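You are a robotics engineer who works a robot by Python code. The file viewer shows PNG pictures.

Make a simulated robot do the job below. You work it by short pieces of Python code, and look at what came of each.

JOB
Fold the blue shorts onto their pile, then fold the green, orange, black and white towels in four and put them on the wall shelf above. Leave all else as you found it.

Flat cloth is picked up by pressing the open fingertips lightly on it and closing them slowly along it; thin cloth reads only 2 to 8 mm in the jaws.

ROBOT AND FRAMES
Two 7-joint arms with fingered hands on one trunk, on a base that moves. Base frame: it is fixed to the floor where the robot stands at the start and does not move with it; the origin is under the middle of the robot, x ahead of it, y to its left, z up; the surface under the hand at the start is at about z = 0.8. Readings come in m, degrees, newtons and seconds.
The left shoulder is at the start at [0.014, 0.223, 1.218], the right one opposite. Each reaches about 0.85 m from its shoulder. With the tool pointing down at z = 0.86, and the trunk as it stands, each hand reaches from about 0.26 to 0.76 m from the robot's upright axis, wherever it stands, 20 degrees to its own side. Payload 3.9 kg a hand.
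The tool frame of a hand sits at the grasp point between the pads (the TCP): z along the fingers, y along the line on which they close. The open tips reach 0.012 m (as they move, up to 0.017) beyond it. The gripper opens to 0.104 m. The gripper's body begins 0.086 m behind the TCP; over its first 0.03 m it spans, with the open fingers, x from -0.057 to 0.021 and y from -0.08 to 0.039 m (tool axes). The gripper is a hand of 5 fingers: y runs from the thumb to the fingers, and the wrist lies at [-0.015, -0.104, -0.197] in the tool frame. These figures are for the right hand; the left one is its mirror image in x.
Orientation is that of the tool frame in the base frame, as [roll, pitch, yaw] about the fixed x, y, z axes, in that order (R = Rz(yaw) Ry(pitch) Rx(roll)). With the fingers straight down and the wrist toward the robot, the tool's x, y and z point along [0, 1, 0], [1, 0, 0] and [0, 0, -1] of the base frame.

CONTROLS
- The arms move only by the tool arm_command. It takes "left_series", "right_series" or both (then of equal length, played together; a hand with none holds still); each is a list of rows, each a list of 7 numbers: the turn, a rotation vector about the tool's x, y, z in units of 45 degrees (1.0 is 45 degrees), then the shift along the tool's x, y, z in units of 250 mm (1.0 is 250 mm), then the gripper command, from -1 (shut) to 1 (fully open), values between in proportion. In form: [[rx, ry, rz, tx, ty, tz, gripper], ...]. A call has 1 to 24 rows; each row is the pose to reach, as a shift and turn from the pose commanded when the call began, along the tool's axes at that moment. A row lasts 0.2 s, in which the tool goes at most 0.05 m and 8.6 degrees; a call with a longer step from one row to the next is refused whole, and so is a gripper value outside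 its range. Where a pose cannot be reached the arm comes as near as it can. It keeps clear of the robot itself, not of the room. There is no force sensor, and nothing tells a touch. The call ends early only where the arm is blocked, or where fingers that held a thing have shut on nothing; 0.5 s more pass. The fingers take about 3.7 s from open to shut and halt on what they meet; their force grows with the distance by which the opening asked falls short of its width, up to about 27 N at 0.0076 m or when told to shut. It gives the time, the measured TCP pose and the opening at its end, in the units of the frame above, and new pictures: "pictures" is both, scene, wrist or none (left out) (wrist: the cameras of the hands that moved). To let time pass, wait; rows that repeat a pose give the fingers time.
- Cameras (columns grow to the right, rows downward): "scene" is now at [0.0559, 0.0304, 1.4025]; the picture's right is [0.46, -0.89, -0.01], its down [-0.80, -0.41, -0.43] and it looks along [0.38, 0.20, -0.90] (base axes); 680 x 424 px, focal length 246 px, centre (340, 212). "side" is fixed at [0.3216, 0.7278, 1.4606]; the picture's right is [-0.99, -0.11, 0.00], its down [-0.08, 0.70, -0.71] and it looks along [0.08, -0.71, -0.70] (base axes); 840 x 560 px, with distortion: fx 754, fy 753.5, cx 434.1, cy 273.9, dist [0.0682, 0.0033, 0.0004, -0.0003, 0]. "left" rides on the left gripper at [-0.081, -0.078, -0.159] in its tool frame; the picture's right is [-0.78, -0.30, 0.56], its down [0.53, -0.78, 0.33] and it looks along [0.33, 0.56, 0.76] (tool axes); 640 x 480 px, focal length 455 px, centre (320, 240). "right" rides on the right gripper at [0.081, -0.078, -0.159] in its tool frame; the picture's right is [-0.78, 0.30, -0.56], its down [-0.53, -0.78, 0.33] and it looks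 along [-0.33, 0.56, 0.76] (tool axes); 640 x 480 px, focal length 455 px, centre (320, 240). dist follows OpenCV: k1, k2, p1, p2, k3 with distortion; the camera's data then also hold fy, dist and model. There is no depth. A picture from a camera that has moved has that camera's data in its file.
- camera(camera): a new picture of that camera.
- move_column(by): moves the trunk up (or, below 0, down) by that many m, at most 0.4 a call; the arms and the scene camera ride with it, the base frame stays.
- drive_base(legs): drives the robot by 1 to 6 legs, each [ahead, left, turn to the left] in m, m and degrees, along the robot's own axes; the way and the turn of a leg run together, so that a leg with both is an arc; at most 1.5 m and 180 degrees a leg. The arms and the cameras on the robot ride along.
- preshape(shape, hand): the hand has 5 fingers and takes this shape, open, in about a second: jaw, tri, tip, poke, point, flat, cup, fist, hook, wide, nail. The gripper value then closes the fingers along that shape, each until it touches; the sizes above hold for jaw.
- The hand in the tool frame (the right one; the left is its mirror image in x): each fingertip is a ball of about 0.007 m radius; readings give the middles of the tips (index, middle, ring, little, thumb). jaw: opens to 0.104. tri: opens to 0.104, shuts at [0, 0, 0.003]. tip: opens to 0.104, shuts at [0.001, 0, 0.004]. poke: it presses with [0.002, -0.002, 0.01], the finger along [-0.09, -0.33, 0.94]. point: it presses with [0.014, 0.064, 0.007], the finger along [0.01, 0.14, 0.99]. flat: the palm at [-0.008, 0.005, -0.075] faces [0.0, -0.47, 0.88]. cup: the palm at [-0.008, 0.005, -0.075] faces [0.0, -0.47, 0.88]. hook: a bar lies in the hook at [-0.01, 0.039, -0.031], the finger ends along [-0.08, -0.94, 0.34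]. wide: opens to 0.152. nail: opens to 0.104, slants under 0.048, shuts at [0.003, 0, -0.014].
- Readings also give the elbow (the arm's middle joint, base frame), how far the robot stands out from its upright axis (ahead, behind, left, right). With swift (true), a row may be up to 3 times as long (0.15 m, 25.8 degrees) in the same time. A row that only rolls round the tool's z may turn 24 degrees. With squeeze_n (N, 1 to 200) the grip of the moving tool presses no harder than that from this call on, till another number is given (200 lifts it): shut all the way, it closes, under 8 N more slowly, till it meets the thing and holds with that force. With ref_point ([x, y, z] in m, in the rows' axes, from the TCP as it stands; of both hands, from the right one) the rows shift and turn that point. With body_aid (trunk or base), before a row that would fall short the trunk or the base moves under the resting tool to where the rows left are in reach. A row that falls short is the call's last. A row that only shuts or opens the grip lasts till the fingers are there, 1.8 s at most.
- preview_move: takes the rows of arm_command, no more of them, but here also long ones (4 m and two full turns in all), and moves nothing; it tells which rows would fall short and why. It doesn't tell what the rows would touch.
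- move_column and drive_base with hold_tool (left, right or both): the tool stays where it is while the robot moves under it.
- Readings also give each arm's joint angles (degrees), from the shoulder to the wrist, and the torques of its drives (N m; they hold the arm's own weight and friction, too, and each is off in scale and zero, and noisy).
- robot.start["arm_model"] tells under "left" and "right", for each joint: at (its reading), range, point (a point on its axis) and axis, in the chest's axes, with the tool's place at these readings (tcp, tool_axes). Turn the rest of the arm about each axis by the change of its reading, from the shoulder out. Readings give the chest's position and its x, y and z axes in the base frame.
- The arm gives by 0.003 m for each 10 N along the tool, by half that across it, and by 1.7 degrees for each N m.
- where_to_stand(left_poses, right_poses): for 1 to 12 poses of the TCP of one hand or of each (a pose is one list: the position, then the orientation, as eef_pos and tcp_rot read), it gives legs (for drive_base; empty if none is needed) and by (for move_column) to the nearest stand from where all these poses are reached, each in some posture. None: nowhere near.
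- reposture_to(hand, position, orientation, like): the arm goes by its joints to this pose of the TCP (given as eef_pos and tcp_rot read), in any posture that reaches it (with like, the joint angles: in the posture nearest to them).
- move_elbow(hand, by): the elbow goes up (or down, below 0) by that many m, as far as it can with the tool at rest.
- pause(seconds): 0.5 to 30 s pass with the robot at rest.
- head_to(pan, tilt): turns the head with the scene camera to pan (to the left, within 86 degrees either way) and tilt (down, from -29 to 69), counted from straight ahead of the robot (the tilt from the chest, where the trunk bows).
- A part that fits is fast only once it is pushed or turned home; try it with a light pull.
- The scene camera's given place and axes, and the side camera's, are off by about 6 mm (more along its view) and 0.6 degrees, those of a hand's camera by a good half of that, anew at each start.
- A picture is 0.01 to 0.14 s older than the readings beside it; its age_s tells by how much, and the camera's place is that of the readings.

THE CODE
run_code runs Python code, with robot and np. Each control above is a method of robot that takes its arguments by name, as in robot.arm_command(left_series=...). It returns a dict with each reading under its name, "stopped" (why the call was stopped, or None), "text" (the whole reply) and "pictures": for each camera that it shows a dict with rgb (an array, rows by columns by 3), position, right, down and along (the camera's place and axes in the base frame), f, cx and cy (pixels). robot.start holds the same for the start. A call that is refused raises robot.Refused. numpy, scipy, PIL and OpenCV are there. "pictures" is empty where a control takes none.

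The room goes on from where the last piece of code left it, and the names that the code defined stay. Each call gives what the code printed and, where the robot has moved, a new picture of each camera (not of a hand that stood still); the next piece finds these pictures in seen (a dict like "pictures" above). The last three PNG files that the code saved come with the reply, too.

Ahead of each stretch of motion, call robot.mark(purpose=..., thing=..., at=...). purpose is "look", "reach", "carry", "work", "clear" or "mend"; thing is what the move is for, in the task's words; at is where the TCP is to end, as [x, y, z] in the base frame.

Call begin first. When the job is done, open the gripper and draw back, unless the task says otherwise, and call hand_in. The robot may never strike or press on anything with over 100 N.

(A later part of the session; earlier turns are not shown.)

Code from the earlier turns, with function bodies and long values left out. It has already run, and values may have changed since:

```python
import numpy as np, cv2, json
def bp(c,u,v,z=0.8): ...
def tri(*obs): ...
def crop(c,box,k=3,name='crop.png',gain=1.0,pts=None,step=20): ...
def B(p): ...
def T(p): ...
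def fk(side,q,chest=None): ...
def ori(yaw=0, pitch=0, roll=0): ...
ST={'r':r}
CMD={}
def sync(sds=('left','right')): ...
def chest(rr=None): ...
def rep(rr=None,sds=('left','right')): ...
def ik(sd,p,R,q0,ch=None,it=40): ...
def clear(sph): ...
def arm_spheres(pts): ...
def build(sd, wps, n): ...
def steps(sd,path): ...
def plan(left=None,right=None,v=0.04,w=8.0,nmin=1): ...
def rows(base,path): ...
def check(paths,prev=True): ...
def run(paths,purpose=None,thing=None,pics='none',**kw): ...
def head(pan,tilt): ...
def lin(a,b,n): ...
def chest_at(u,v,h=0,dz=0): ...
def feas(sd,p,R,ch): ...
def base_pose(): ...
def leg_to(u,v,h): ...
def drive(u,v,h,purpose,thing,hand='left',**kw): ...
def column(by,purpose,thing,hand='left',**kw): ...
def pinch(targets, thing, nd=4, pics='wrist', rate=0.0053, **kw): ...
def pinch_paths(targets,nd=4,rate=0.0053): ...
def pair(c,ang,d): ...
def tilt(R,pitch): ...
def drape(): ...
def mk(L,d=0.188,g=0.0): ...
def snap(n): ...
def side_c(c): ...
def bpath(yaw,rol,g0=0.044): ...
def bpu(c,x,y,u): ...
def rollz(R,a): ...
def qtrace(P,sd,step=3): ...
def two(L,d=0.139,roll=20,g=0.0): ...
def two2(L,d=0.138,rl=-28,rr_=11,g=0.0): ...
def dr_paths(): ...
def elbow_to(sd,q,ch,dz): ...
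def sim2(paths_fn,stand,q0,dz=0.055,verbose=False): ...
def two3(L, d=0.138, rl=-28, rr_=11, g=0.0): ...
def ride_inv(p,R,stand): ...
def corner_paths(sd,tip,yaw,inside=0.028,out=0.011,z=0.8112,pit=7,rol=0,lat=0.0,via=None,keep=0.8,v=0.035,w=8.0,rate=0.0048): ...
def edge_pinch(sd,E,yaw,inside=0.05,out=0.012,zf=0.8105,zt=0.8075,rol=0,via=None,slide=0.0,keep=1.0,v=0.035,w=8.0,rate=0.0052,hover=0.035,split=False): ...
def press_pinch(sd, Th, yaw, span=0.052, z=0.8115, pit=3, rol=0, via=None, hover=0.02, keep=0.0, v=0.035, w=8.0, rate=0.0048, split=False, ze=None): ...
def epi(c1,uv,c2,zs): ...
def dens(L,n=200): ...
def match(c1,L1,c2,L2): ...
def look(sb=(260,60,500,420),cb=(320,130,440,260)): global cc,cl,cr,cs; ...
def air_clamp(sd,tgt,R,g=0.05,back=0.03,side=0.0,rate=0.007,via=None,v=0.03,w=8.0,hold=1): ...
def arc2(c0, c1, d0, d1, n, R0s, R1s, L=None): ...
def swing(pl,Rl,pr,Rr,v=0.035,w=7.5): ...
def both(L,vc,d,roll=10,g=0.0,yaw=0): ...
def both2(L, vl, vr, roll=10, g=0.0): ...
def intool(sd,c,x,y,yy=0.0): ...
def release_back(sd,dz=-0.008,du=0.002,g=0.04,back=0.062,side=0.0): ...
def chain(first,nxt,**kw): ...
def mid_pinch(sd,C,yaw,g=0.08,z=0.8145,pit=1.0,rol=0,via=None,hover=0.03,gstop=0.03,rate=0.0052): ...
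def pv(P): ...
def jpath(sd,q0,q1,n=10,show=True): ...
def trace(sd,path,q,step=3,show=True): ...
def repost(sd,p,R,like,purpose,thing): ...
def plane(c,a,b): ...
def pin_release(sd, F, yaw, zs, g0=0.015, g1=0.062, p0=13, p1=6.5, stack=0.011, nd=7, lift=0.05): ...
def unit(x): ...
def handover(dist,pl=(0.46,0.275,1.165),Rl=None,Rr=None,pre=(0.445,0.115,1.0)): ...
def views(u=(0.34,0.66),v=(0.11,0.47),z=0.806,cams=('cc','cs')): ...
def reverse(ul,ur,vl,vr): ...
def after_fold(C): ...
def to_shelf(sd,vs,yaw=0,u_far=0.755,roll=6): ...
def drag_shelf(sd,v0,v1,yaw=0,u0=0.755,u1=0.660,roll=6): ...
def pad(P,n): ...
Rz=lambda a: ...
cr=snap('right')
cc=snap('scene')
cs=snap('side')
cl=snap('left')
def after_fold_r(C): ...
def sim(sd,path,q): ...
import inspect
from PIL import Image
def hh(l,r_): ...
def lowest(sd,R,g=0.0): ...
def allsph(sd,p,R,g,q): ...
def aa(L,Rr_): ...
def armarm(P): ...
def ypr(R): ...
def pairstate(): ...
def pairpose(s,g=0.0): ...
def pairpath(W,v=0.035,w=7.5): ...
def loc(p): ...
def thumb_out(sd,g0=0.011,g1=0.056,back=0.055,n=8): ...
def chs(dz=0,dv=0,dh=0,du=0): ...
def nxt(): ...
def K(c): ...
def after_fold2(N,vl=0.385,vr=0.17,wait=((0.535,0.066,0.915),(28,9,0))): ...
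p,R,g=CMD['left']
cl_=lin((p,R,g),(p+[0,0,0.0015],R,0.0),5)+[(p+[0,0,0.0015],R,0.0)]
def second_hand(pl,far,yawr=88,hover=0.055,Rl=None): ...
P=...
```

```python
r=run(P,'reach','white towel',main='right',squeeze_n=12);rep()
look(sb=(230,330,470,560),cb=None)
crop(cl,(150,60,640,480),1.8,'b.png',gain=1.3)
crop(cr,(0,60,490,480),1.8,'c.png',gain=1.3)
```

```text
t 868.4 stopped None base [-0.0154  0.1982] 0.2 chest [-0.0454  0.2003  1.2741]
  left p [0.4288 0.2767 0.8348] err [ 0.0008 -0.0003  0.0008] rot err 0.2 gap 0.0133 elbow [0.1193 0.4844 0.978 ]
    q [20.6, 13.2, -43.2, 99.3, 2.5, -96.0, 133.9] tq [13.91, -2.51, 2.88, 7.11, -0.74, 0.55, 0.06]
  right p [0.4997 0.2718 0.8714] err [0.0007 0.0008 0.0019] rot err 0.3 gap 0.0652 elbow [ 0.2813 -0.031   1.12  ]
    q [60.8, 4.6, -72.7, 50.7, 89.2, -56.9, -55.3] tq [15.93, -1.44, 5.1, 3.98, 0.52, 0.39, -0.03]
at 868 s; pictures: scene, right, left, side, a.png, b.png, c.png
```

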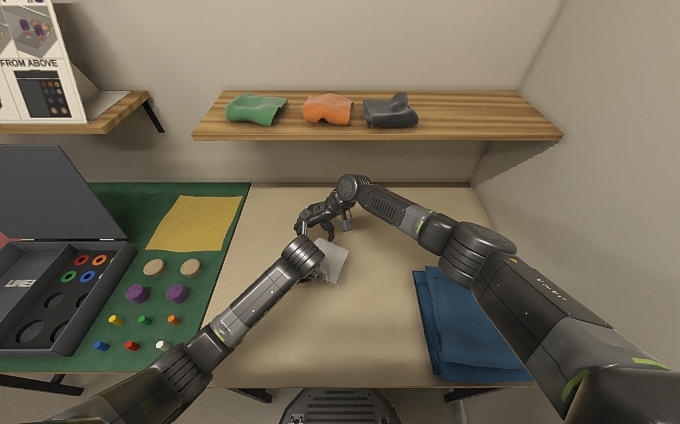

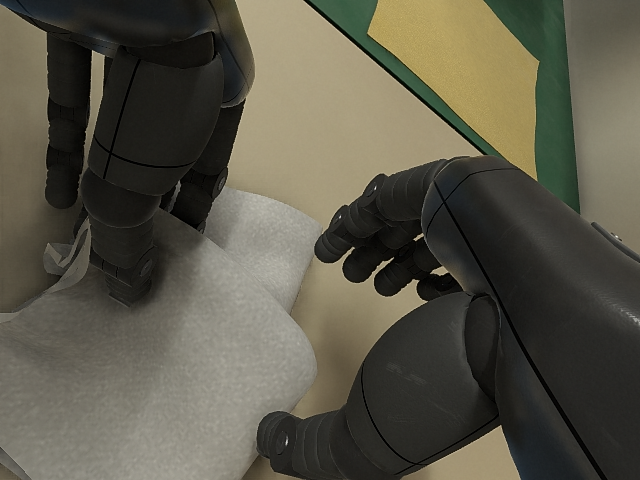

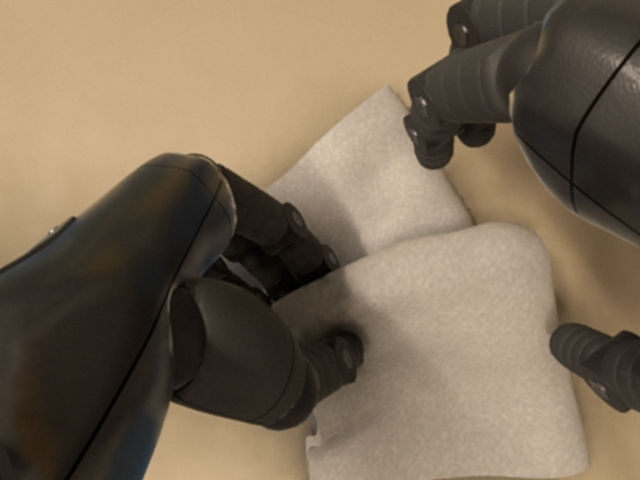

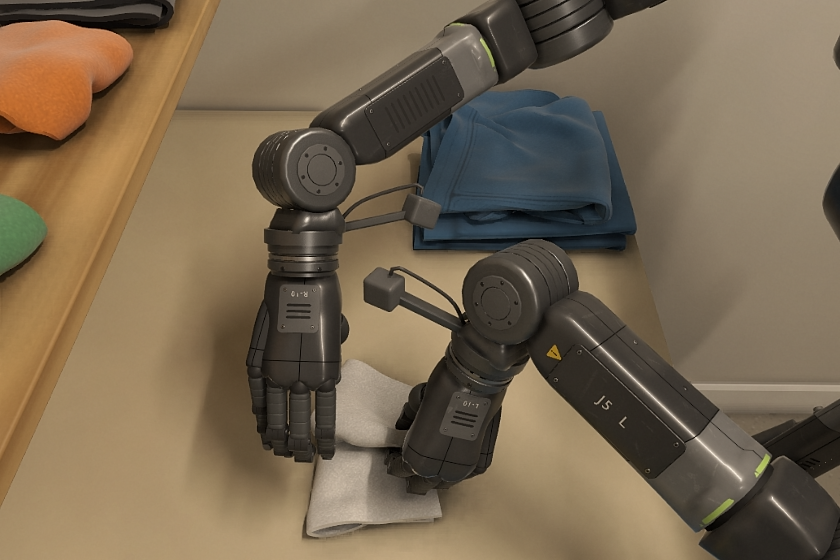

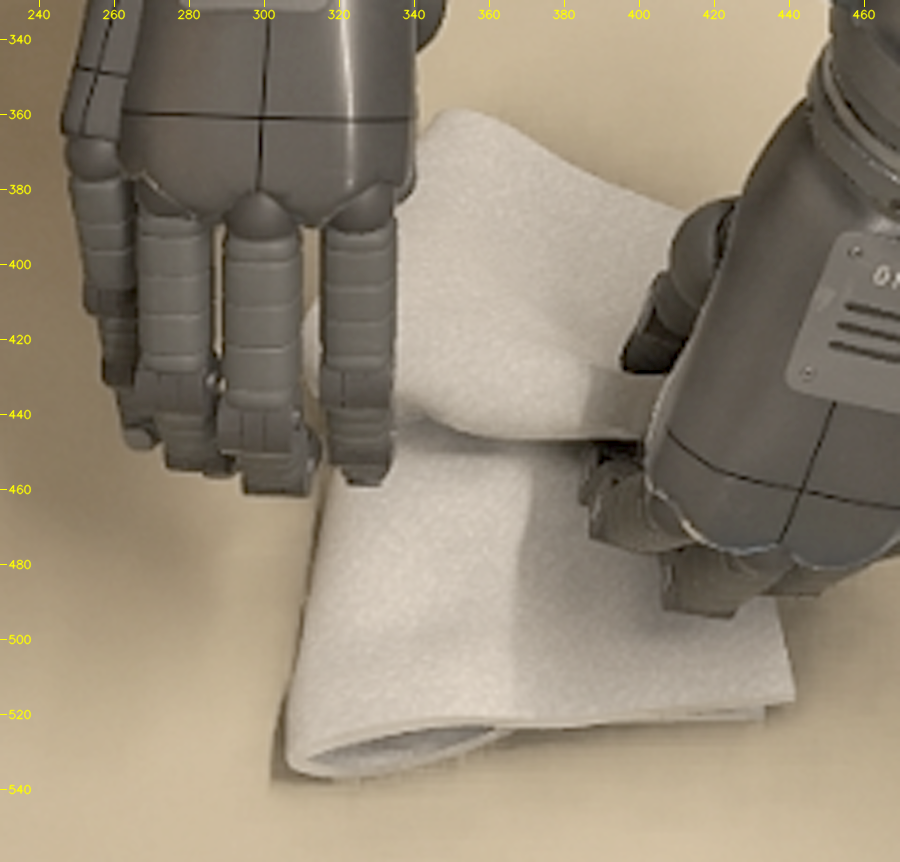

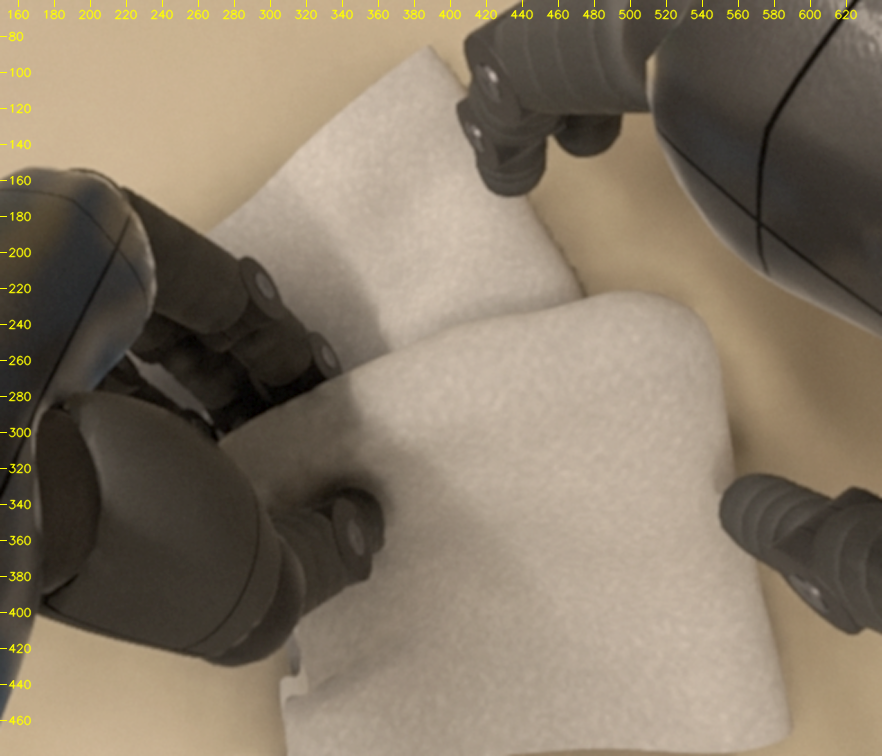

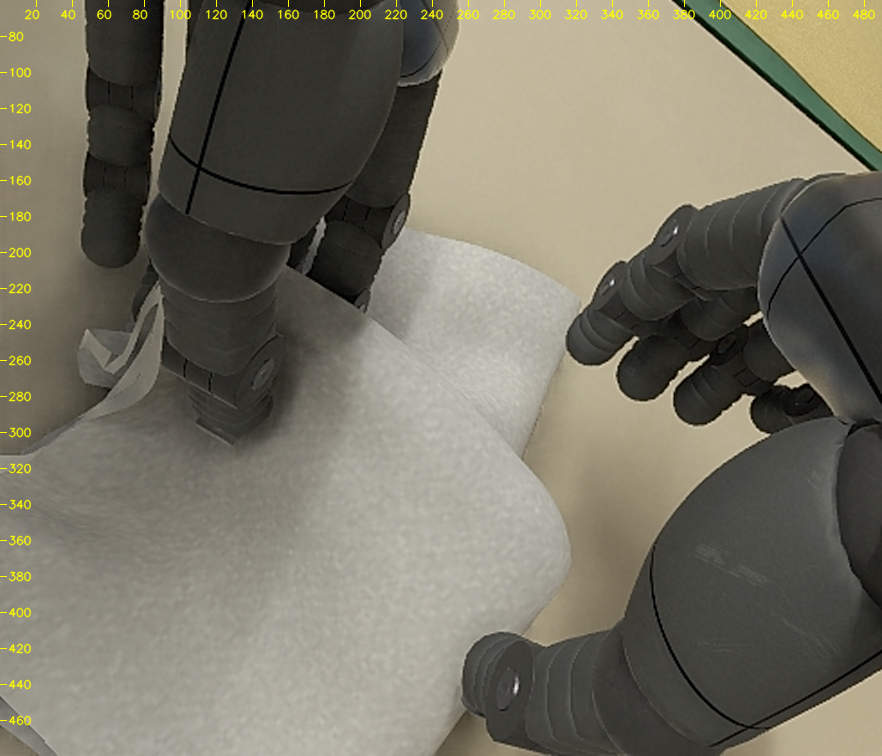

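```python
print('far-left',tri((cl,388,85),(cr,323,228),(cs,307,534)))
print('far-right',bp(cl,588,468,0.81),bp(cs,350,360,0.812))
print('crest',tri((cl,515,226),(cr,312,348)),tri((cl,537,238),(cr,317,372)))
views(u=(0.38,0.58),v=(0.14,0.40),cams=('cl','cr','cs'),z=0.81)
```

```text
far-left (array([0.5164, 0.3617, 0.812 ]), [0.0007, 0.0008, 0.0008])
far-right [0.4951 0.1615 0.81  ] [0.4917 0.1637 0.812 ]
crest (array([0.5147, 0.2712, 0.847 ]), [0.0001, 0.0001]) (array([0.5206, 0.2623, 0.8459]), [0.0007, 0.0007])
at 868 s; pictures: a.png, b.png, c.png
```

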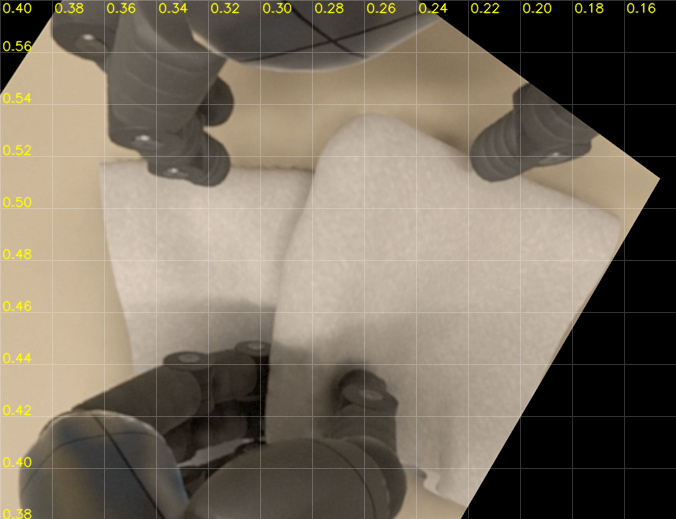

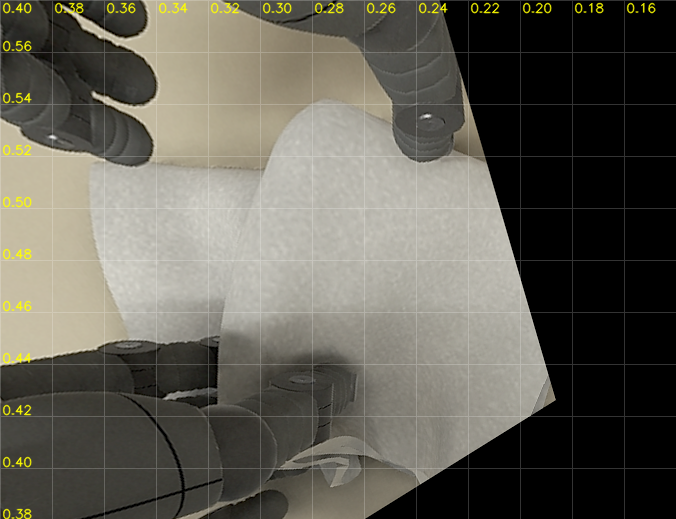

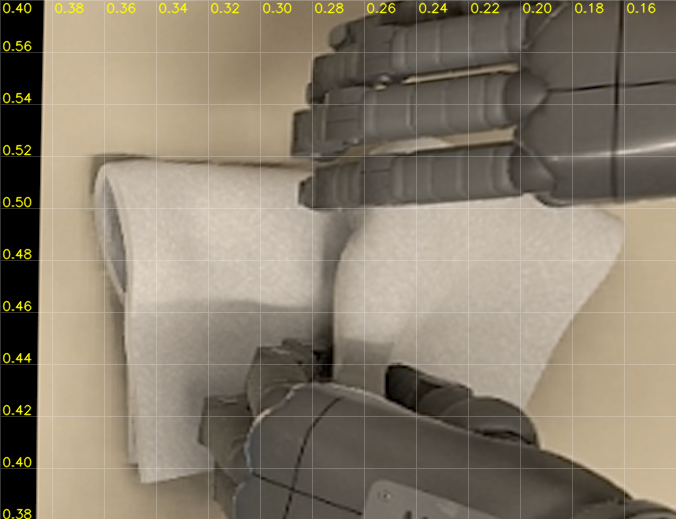

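```python
R=ori(88,1,-1);dn=np.array([0.4945,0.2635,0.8155]);g=0.055
a=(dn+[0,0.002,0.024],R,g);b=(dn,R,g);c=(dn+[0,0.001,0.002],R,0.0)
P={'right':lin(CMD['right'],a,3)+lin(a,(dn+[0,0,0.005],R,g),2)+[b]+lin(b,c,11)+[c]}
check(P,prev=False);armarm(P)
r=run(P,'reach','white towel',squeeze_n=12);rep()
look(sb=(230,330,470,560),cb=None)
crop(cl,(150,60,640,480),1.8,'b.png',gain=1.3)
crop(cr,(0,60,490,480),1.8,'c.png',gain=1.3)
```

```text
right 18 rows ikerr 0.0003 q [ 56.   2. -72.  44.  90. -53. -64.] elbow [ 0.27  -0.018  1.098] {'table': (0.048, 'f'), 'shelf': (0.057, 'wrist')}
arm-arm (0.026, 'wrist', 'cam')
t 873.2 stopped None base [-0.0154  0.1982] 0.2 chest [-0.0457  0.2002  1.2738]
  left p [0.4286 0.2764 0.8349] err [ 0.0006 -0.0006  0.0009] rot err 0.2 gap 0.0133 elbow [0.1203 0.4843 0.978 ]
    q [20.7, 13.1, -43.2, 99.4, 2.5, -96.0, 133.9] tq [14.47, -2.16, 3.24, 7.15, -0.63, 0.45, 0.07]
  right p [0.4949 0.2647 0.8194] err [0.0004 0.0002 0.0019] rot err 0.2 gap 0.0158 elbow [ 0.2703 -0.0217  1.1   ]
    q [56.9, 3.0, -73.5, 44.6, 90.4, -52.6, -62.5] tq [16.05, -2.69, 4.22, 3.24, 0.37, 0.24, -0.01]
at 873 s; pictures: scene, right, side, a.png, b.png, c.png
```

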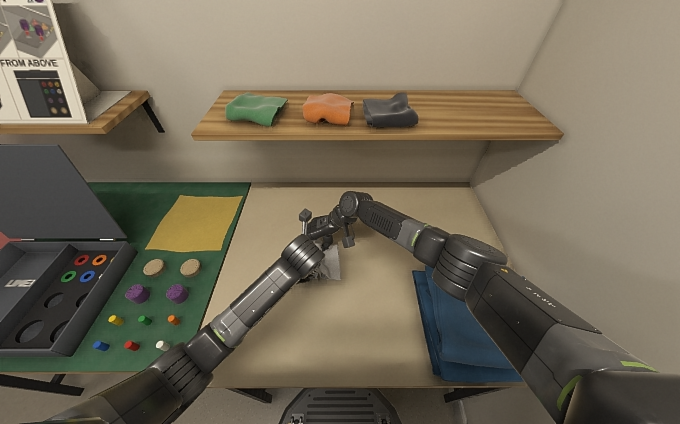

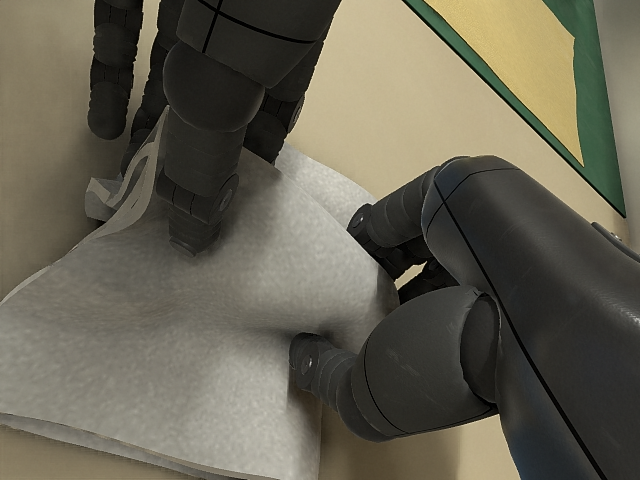

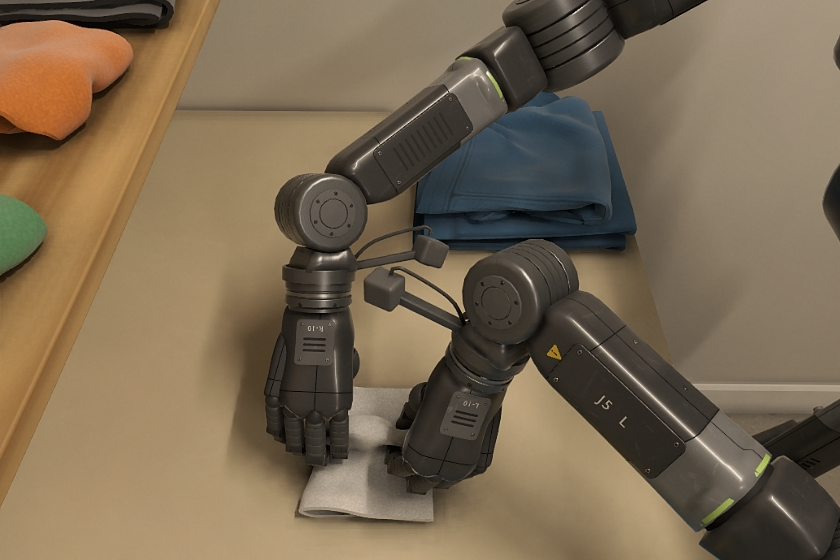

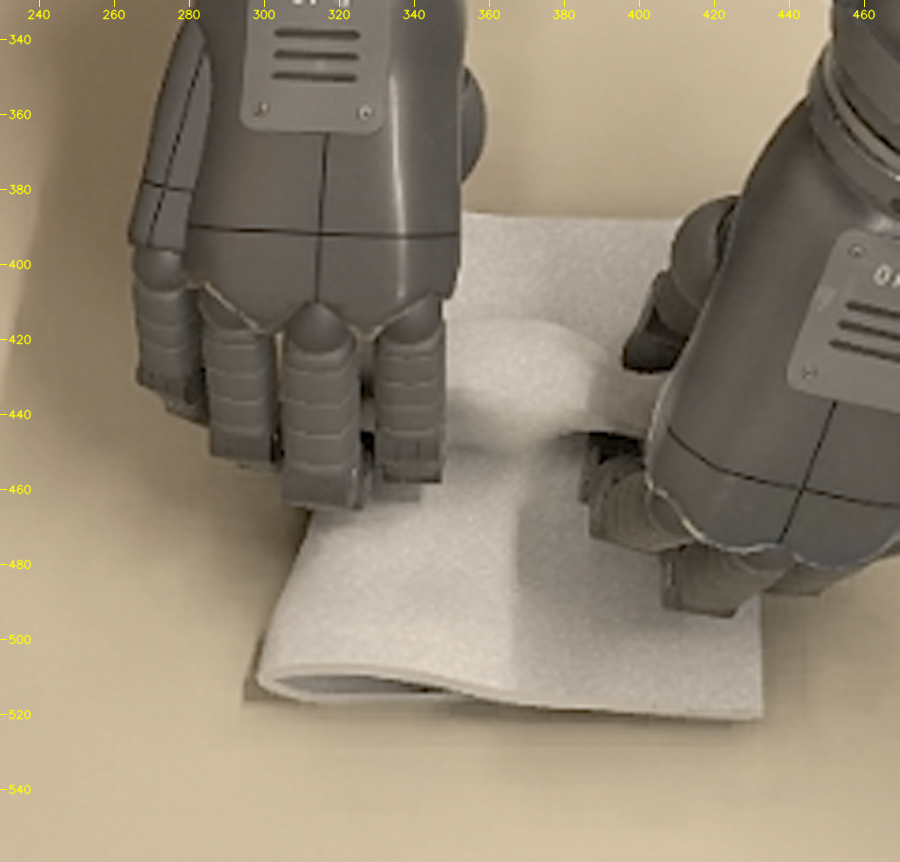

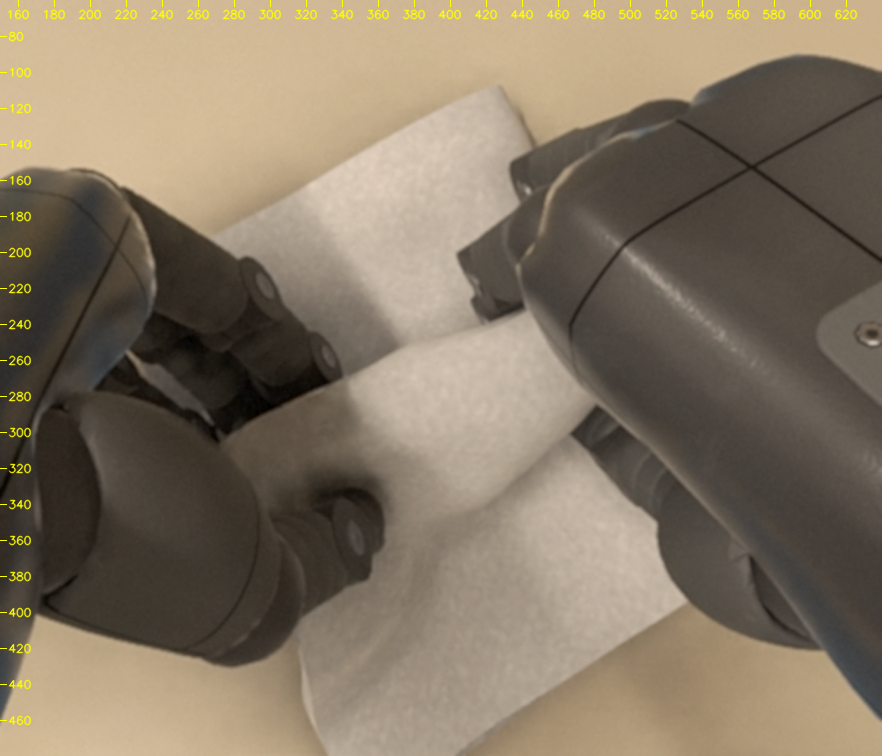

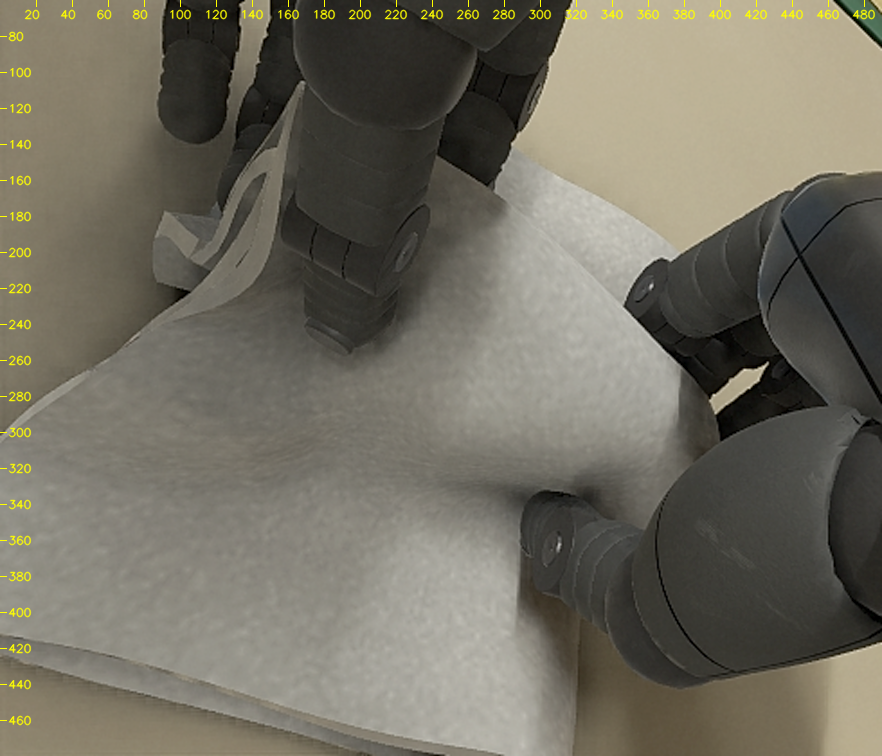

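```python
print([k for k in ST['r'] if k not in ('pictures','text')]);print(ST['r']['text'][-900:])
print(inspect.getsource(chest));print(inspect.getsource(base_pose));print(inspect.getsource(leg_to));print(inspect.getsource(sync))
print(pairstate().round(3))
```

```text
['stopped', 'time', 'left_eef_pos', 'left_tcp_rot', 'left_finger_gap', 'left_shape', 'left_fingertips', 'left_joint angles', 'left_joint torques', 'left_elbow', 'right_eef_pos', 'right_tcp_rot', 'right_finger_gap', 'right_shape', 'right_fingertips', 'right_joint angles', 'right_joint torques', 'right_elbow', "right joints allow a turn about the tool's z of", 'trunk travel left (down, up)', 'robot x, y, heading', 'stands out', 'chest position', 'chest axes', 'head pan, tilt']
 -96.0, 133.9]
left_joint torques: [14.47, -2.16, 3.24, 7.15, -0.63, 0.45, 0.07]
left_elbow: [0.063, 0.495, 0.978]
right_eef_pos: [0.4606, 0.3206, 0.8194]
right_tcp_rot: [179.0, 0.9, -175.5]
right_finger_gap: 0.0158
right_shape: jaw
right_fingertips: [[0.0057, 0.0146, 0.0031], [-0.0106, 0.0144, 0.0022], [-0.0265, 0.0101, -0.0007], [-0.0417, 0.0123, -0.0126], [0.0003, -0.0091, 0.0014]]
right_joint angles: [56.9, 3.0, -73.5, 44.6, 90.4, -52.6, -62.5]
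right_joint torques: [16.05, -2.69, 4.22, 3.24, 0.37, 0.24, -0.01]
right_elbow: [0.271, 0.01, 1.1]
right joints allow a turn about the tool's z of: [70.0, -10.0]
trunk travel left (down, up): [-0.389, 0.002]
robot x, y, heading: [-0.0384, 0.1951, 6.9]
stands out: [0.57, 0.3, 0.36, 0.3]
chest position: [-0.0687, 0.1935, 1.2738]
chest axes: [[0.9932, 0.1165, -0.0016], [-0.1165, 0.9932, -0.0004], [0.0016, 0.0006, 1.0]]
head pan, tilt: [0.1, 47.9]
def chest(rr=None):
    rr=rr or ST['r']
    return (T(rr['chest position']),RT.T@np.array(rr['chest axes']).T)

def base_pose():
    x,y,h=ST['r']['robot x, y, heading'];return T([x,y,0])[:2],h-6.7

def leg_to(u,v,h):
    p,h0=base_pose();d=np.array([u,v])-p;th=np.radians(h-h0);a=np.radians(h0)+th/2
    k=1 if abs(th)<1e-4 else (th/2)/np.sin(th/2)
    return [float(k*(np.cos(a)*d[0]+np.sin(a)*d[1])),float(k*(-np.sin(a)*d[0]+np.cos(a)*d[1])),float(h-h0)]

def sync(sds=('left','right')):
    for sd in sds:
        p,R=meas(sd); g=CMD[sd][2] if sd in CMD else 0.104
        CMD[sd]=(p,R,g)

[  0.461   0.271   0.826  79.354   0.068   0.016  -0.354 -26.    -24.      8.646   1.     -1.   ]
at 873 s; pictures: none, as the robot has not moved
```

```python
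import contextlib,copy
d=0.069
Wlift=[(0.452,0.27,0.885,74,d,0.004,-11,-20,-21,11,4,4),(0.440,0.265,0.99,48,d,0,-25,-6,-18,15,12,8),(0.445,0.25,1.12,18,d,0,-32,12,-17,18,26,9),(0.475,0.225,1.225,8,d,0,-33,26,-14,18,35,7)]
PL=pairpath(Wlift);check(PL,prev=False);armarm(PL)
def endq(sd,path,q,ch):
    for p,R,g in path:q,e=ik(sd,p,R,q,ch)
    return q
ch0=chest();qL=endq('left',PL['left'],ST['r']['left_joint angles'],ch0);qR=endq('right',PL['right'],ST['r']['right_joint angles'],ch0)
def trial(dv,dh,tuck,cv=-0.093,psi=0,verbose=False):
    global chest
    svC=dict(CMD);svr=ST['r'];svc=chest
    q2=elbow_to('right',qR,ch0,tuck);ch=chs(0,dv,dh);b=np.r_[base_pose()[0],0];Q=Rz(dh)
    try:
        for sd in PL:
            p,R,g=PL[sd][-1];CMD[sd]=(b+Q@(p-b)+[0,dv,0],Q@R,g)
        ST['r']=dict(svr);ST['r']['left_joint angles']=qL;ST['r']['right_joint angles']=q2
        chest=lambda rr=None:ch
        s=pairstate();print('== dv',dv,'dh',dh,'start',s[:4].round(3),'elbow',fk('right',q2,ch)[2][3].round(3),q2.round(0))
        W=[(0.59,(s[1]*0.35+cv*0.65),1.30,psi-2,d,0,-35,40,-10,12,42,4),(0.69,cv+0.006,1.296,psi,d,0,-36,47,-7,10,43,3),(0.738,cv,1.275,psi,d,0,-36,49,-7,10,44,3),
           (0.725,cv,1.258,psi,d,0.005,-35,48,-7,11,44,3),(0.697,cv,1.237,psi,d,0.004,-34,46,-7,12,43,4),(0.657,cv,1.204,psi,d,0,-33,40,-9,14,39,6)]
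        P=pairpath(W);check(P,prev=False)
        for sd in P:
            print(sim(sd,P[sd],ST['r'][sd+'_joint angles']))
            if verbose:qtrace(P,sd,3)
    finally:
        CMD.update(svC);ST['r']=svr;chest=svc
trial(-0.09,-12,-0.16,verbose=True);trial(-0.06,-16,-0.16);trial(-0.13,-4,-0.2)
```

```text
left 26 rows ikerr 0.0003 q [ 61.  36. -38. 119.  52. -73.  40.] elbow [0.24  0.603 1.155] {'table': (0.05, 'f')}
right 26 rows ikerr 0.0003 q [ 68.  33. -54. 122.  33. -67.  52.] elbow [ 0.259 -0.189  1.178] {'table': (0.061, 'f'), 'shelf': (0.044, 'wrist')}
hand-hand (np.float64(0.014003540372539328), 'cam', 'cam')
arm-arm (0.014, 'cam', 'cam')
== dv -0.09 dh -12 start [ 0.47   0.032  1.225 -4.   ] elbow [ 0.178 -0.107  1.043] [ 41.  -8. -13. 122.  16. -90.   4.]
left 17 rows ikerr 0.0003 q [ 66.  11. -44.  74.  29. -43.  27.] elbow [0.345 0.308 1.154] {'shelf': (0.04, 'th')}
right 17 rows ikerr 0.0003 q [ 57.  -0.  -1.  73.  34. -60. -21.] elbow [ 0.226 -0.168  1.112] {'shelf': (0.041, 'th'), 'wall': (0.07, 'wrist')}
hand-hand (np.float64(0.017078395494851906), 'cam', 'cam')
(array([ 66.,  11., -44.,  74.,  29., -43.,  27.]), array([0.345, 0.308, 1.154]), 'vmin', np.float64(0.28), 'margin', 27)
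    [63, 34, -38, 117, 51, -72, 39]
    [69, 26, -40, 104, 46, -66, 34]
    [72, 18, -43, 86, 39, -52, 27]
    [77, 9, -45, 60, 42, -33, 15]
    [74, 8, -46, 58, 37, -30, 17]
    [67, 10, -44, 72, 29, -40, 26]
    [66, 11, -44, 74, 29, -43, 27]
(array([ 57.,  -0.,  -1.,  73.,  34., -60., -21.]), array([ 0.226, -0.168,  1.112]), 'vmin', np.float64(-0.168), 'margin', 15)
    [43, -8, -12, 119, 17, -89, 3]
    [52, -6, -7, 108, 18, -83, 0]
    [60, -4, -4, 89, 20, -70, -6]
    [71, -4, -3, 59, 26, -52, -16]
    [67, -3, -2, 57, 31, -48, -23]
    [58, -1, -2, 71, 33, -57, -21]
    [57, 0, -1, 73, 34, -60, -21]
== dv -0.06 dh -16 start [ 0.463  0.029  1.225 -8.   ] elbow [ 0.163 -0.09   1.043] [ 41.  -8. -13. 122.  16. -90.   4.]
left 17 rows ikerr 0.0003 q [ 65.  11. -44.  75.  25. -44.  31.] elbow [0.358 0.318 1.154] {'shelf': (0.04, 'th')}
right 17 rows ikerr 0.0003 q [ 60.  -2.  -1.  65.  38. -58. -27.] elbow [ 0.218 -0.149  1.13 ] {'shelf': (0.041, 'th'), 'wall': (0.07, 'wrist')}
hand-hand (np.float64(0.017105469049777597), 'cam', 'cam')
(array([ 65.,  11., -44.,  75.,  25., -44.,  31.]), array([0.358, 0.318, 1.154]), 'vmin', np.float64(0.293), 'margin', 27)
(array([ 60.,  -2.,  -1.,  65.,  38., -58., -27.]), array([ 0.218, -0.149,  1.13 ]), 'vmin', np.float64(-0.149), 'margin', 15)
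== dv -0.13 dh -4 start [0.476 0.061 1.225 4.   ] elbow [ 0.206 -0.118  1.043] [ 41.  -8. -13. 122.  16. -90.   4.]
left 18 rows ikerr 0.0003 q [ 68.   7. -47.  70.  37. -39.  20.] elbow [0.318 0.292 1.165] {'shelf': (0.04, 'th'), 'back': (0.079, 'f')}
right 18 rows ikerr 0.0003 q [ 51.   3.   0.  85.  29. -63. -13.] elbow [ 0.244 -0.191  1.087] {'shelf': (0.041, 'th'), 'wall': (0.07, 'wrist')}
hand-hand (np.float64(0.017081444908072077), 'cam', 'cam')
(array([ 68.,   7., -47.,  70.,  37., -39.,  20.]), array([0.318, 0.292, 1.165]), 'vmin', np.float64(0.243), 'margin', 21)
(array([ 51.,   3.,   0.,  85.,  29., -63., -13.]), array([ 0.244, -0.191,  1.087]), 'vmin', np.float64(-0.191), 'margin', 15)
at 873 s; pictures: none, as the robot has not moved
```

```python
trial(-0.10,-8,-0.12)
r=run(PL,'carry','white towel',main='right');rep()
look(sb=None,cb=(270,60,410,200))
Image.fromarray(np.hstack([np.clip(cl['rgb']*1.3,0,255),np.clip(cr['rgb']*1.3,0,255)]).astype(np.uint8)).save('b.png')
```

```text
== dv -0.1 dh -8 start [ 0.474  0.056  1.225 -0.   ] elbow [ 0.201 -0.179  1.058] [ 45.   5. -23. 122.  23. -85.  18.]
left 18 rows ikerr 0.0002 q [ 67.   7. -46.  71.  32. -41.  25.] elbow [0.332 0.303 1.162] {'shelf': (0.04, 'th'), 'back': (0.079, 'f')}
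right 18 rows ikerr 0.0003 q [ 55.  13. -14.  79.  40. -55.  -7.] elbow [ 0.225 -0.227  1.109] {'shelf': (0.041, 'th'), 'wall': (0.051, 'elbow')}
hand-hand (np.float64(0.017089238283699612), 'cam', 'cam')
(array([ 67.,   7., -46.,  71.,  32., -41.,  25.]), array([0.332, 0.303, 1.162]), 'vmin', np.float64(0.263), 'margin', 24)
(array([ 55.,  13., -14.,  79.,  40., -55.,  -7.]), array([ 0.225, -0.227,  1.109]), 'vmin', np.float64(-0.227), 'margin', 24)
t 879.5 stopped None base [-0.0154  0.1982] 0.2 chest [-0.0452  0.1998  1.2738]
  left p [0.4724 0.2587 1.2267] err [ 0.0022 -0.0005  0.0017] rot err 0.5 gap 0.0132 elbow [0.2426 0.5998 1.1569]
    q [61.6, 34.9, -37.7, 119.0, 52.4, -73.6, 40.0] tq [18.83, 2.82, 6.25, 2.01, -0.87, 1.27, 0.02]
  right p [0.4796 0.1906 1.227 ] err [-0.0002 -0.0002  0.002 ] rot err 0.4 gap 0.0153 elbow [ 0.2601 -0.1856  1.177 ]
    q [67.6, 32.5, -52.9, 121.8, 33.6, -68.3, 51.7] tq [13.55, 0.49, 6.64, 1.31, -1.0, 0.76, 0.01]
at 880 s; pictures: scene, right, left, side, c.png, b.png
```

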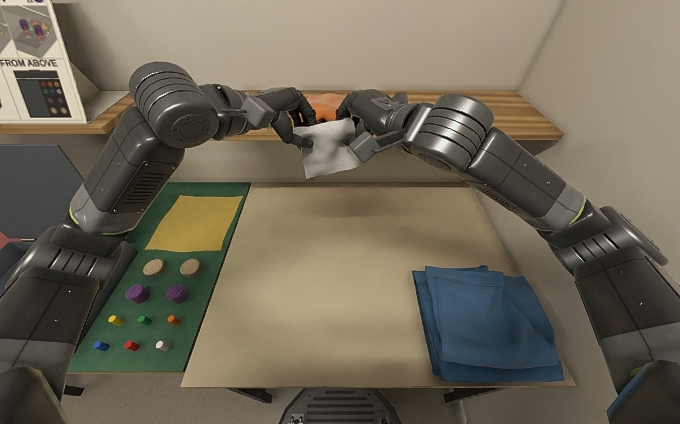

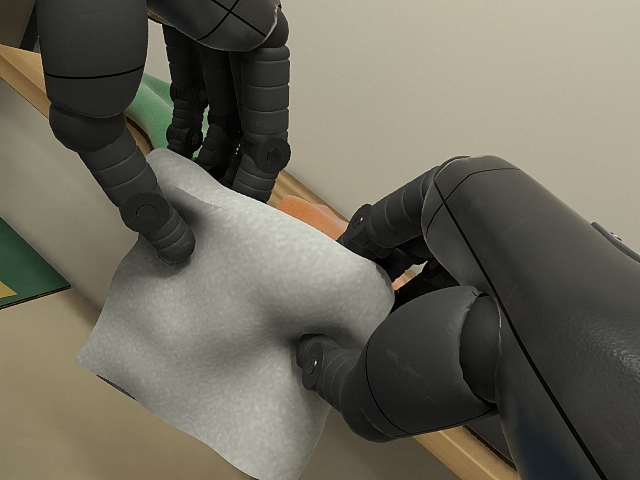

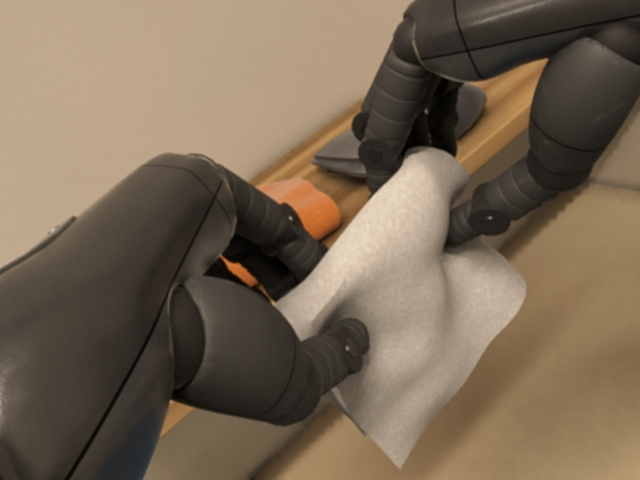

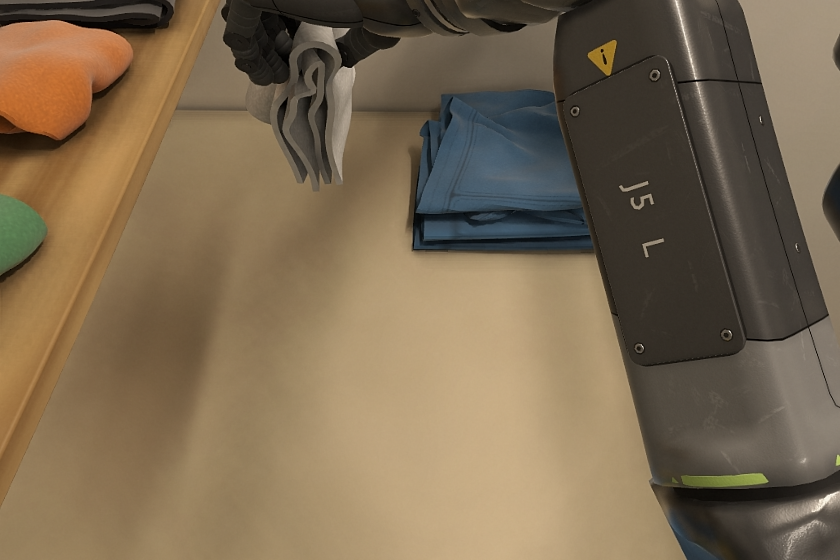

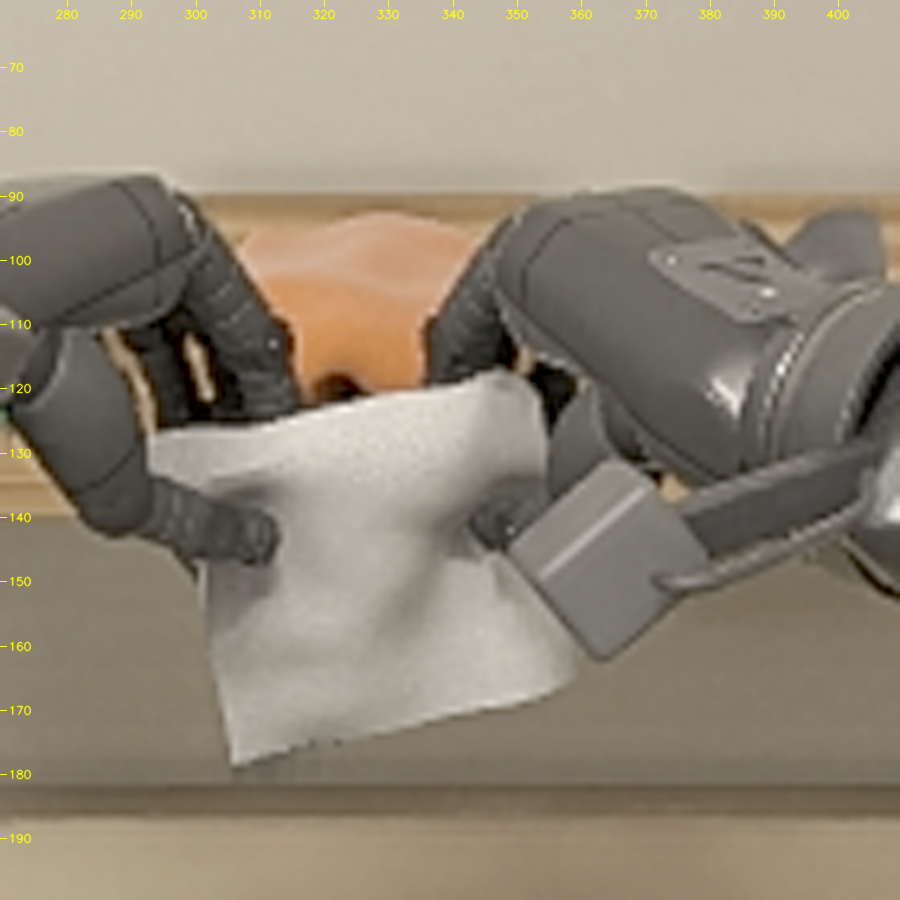

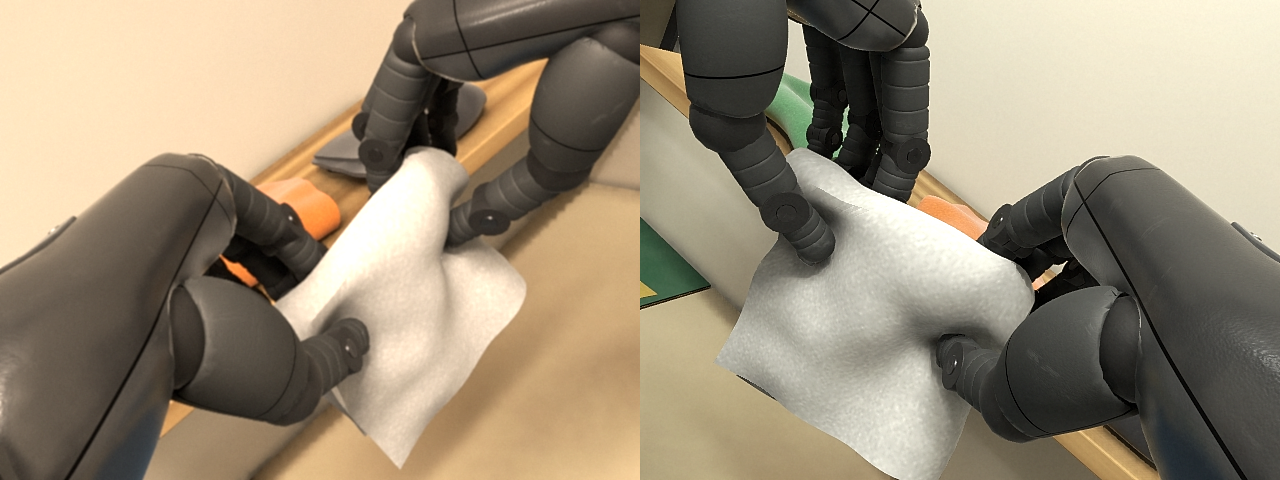

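```python
robot.mark(purpose='carry',thing='white towel',at=[float(x) for x in B(CMD['right'][0]).round(4)])
ST['r']=robot.move_elbow(hand='right',by=-0.13);rep()
el=T(ST['r']['right_elbow']);b=np.r_[base_pose()[0],0]
print('elbow after drive',b+Rz(-8)@(el-b)+[0,-0.10,0], leg_to(-0.015,0.098,-8))
wr=CMD['right'][0]+CMD['right'][1]@np.array([-0.015,-0.104,-0.197]);print('wrist',b+Rz(-8)@(wr-b)+[0,-0.10,0])
```

```text
t 881.3 stopped None base [-0.0154  0.1982] 0.2 chest [-0.0455  0.2007  1.2739]
  left p [0.4726 0.2595 1.2255] err [0.0024 0.0004 0.0005] rot err 0.2 gap 0.0132 elbow [0.2418 0.6009 1.156 ]
    q [61.2, 35.0, -37.8, 119.2, 51.8, -73.2, 39.9] tq [19.94, 1.88, 6.63, 0.9, -0.75, 1.14, -0.02]
  right p [0.4797 0.1913 1.2266] err [-0.0001  0.0005  0.0016] rot err 0.3 gap 0.0153 elbow [ 0.2301 -0.0129  1.048 ]
    q [43.1, -0.7, -18.5, 121.9, 20.0, -88.2, 11.9] tq [13.19, -1.14, 1.89, 3.18, -0.38, 1.16, 0.04]
elbow after drive [ 0.1983 -0.145   1.048 ] [0.007198945188613962, -0.10007546477661963, -8.2]
wrist [ 0.2993 -0.0757  1.324 ]
at 881 s; pictures: scene, side
```

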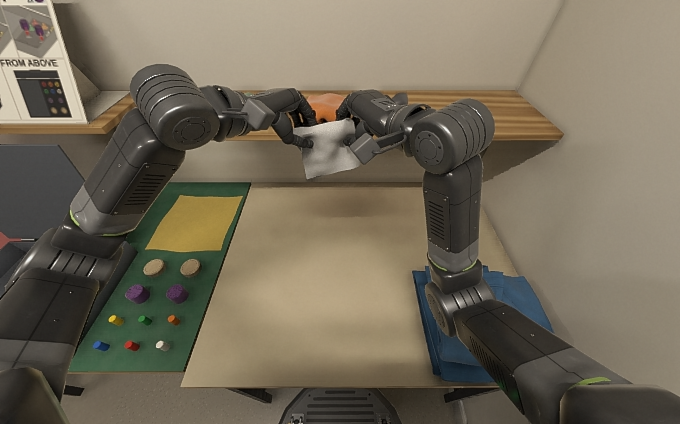

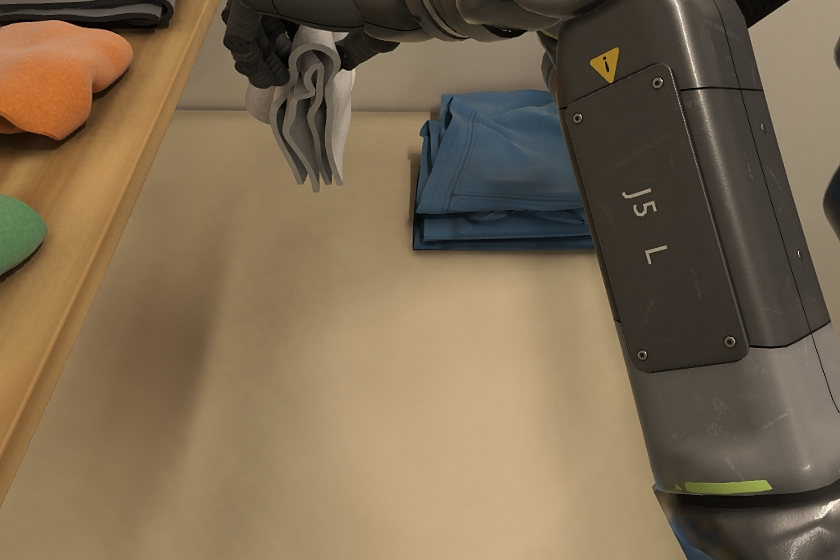

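```python
r=drive(-0.018,0.098,-8,'carry','white towel',hand='right')
print(CMD['left'][2],CMD['right'][2],pairstate().round(3))
look(sb=None,cb=(250,50,450,200))
print(bp(cc,340,120,1.17))
Image.fromarray(np.hstack([np.clip(cl['rgb']*1.3,0,255),np.clip(cr['rgb']*1.3,0,255)]).astype(np.uint8)).save('b.png')
```

```text
t 883.3 stopped None base [-0.022   0.0998] -7.8 chest [-0.048   0.1039  1.274 ]
  left p [0.4727 0.0915 1.2264] err [0. 0. 0.] rot err 0.0 gap 0.0132 elbow [0.2908 0.4612 1.156 ]
    q [61.2, 35.0, -37.7, 119.3, 51.9, -73.3, 40.0] tq [18.9, 2.94, 6.25, 1.34, -0.65, 1.37, -0.09]
  right p [0.4709 0.023  1.2266] err [0. 0. 0.] rot err 0.0 gap 0.0153 elbow [ 0.1963 -0.1459  1.048 ]
    q [43.1, -0.6, -18.6, 121.9, 20.1, -88.1, 12.1] tq [13.39, -2.12, 1.97, 3.58, -0.33, 1.16, 0.03]
0.0 0.0 [  0.472   0.057   1.226  -1.506   0.068  -0.    -31.109  25.922 -13.925  19.453  35.107   6.851]
[0.6428 0.0108 1.17  ]
at 883 s; pictures: scene, right, left, side, c.png, b.png
```

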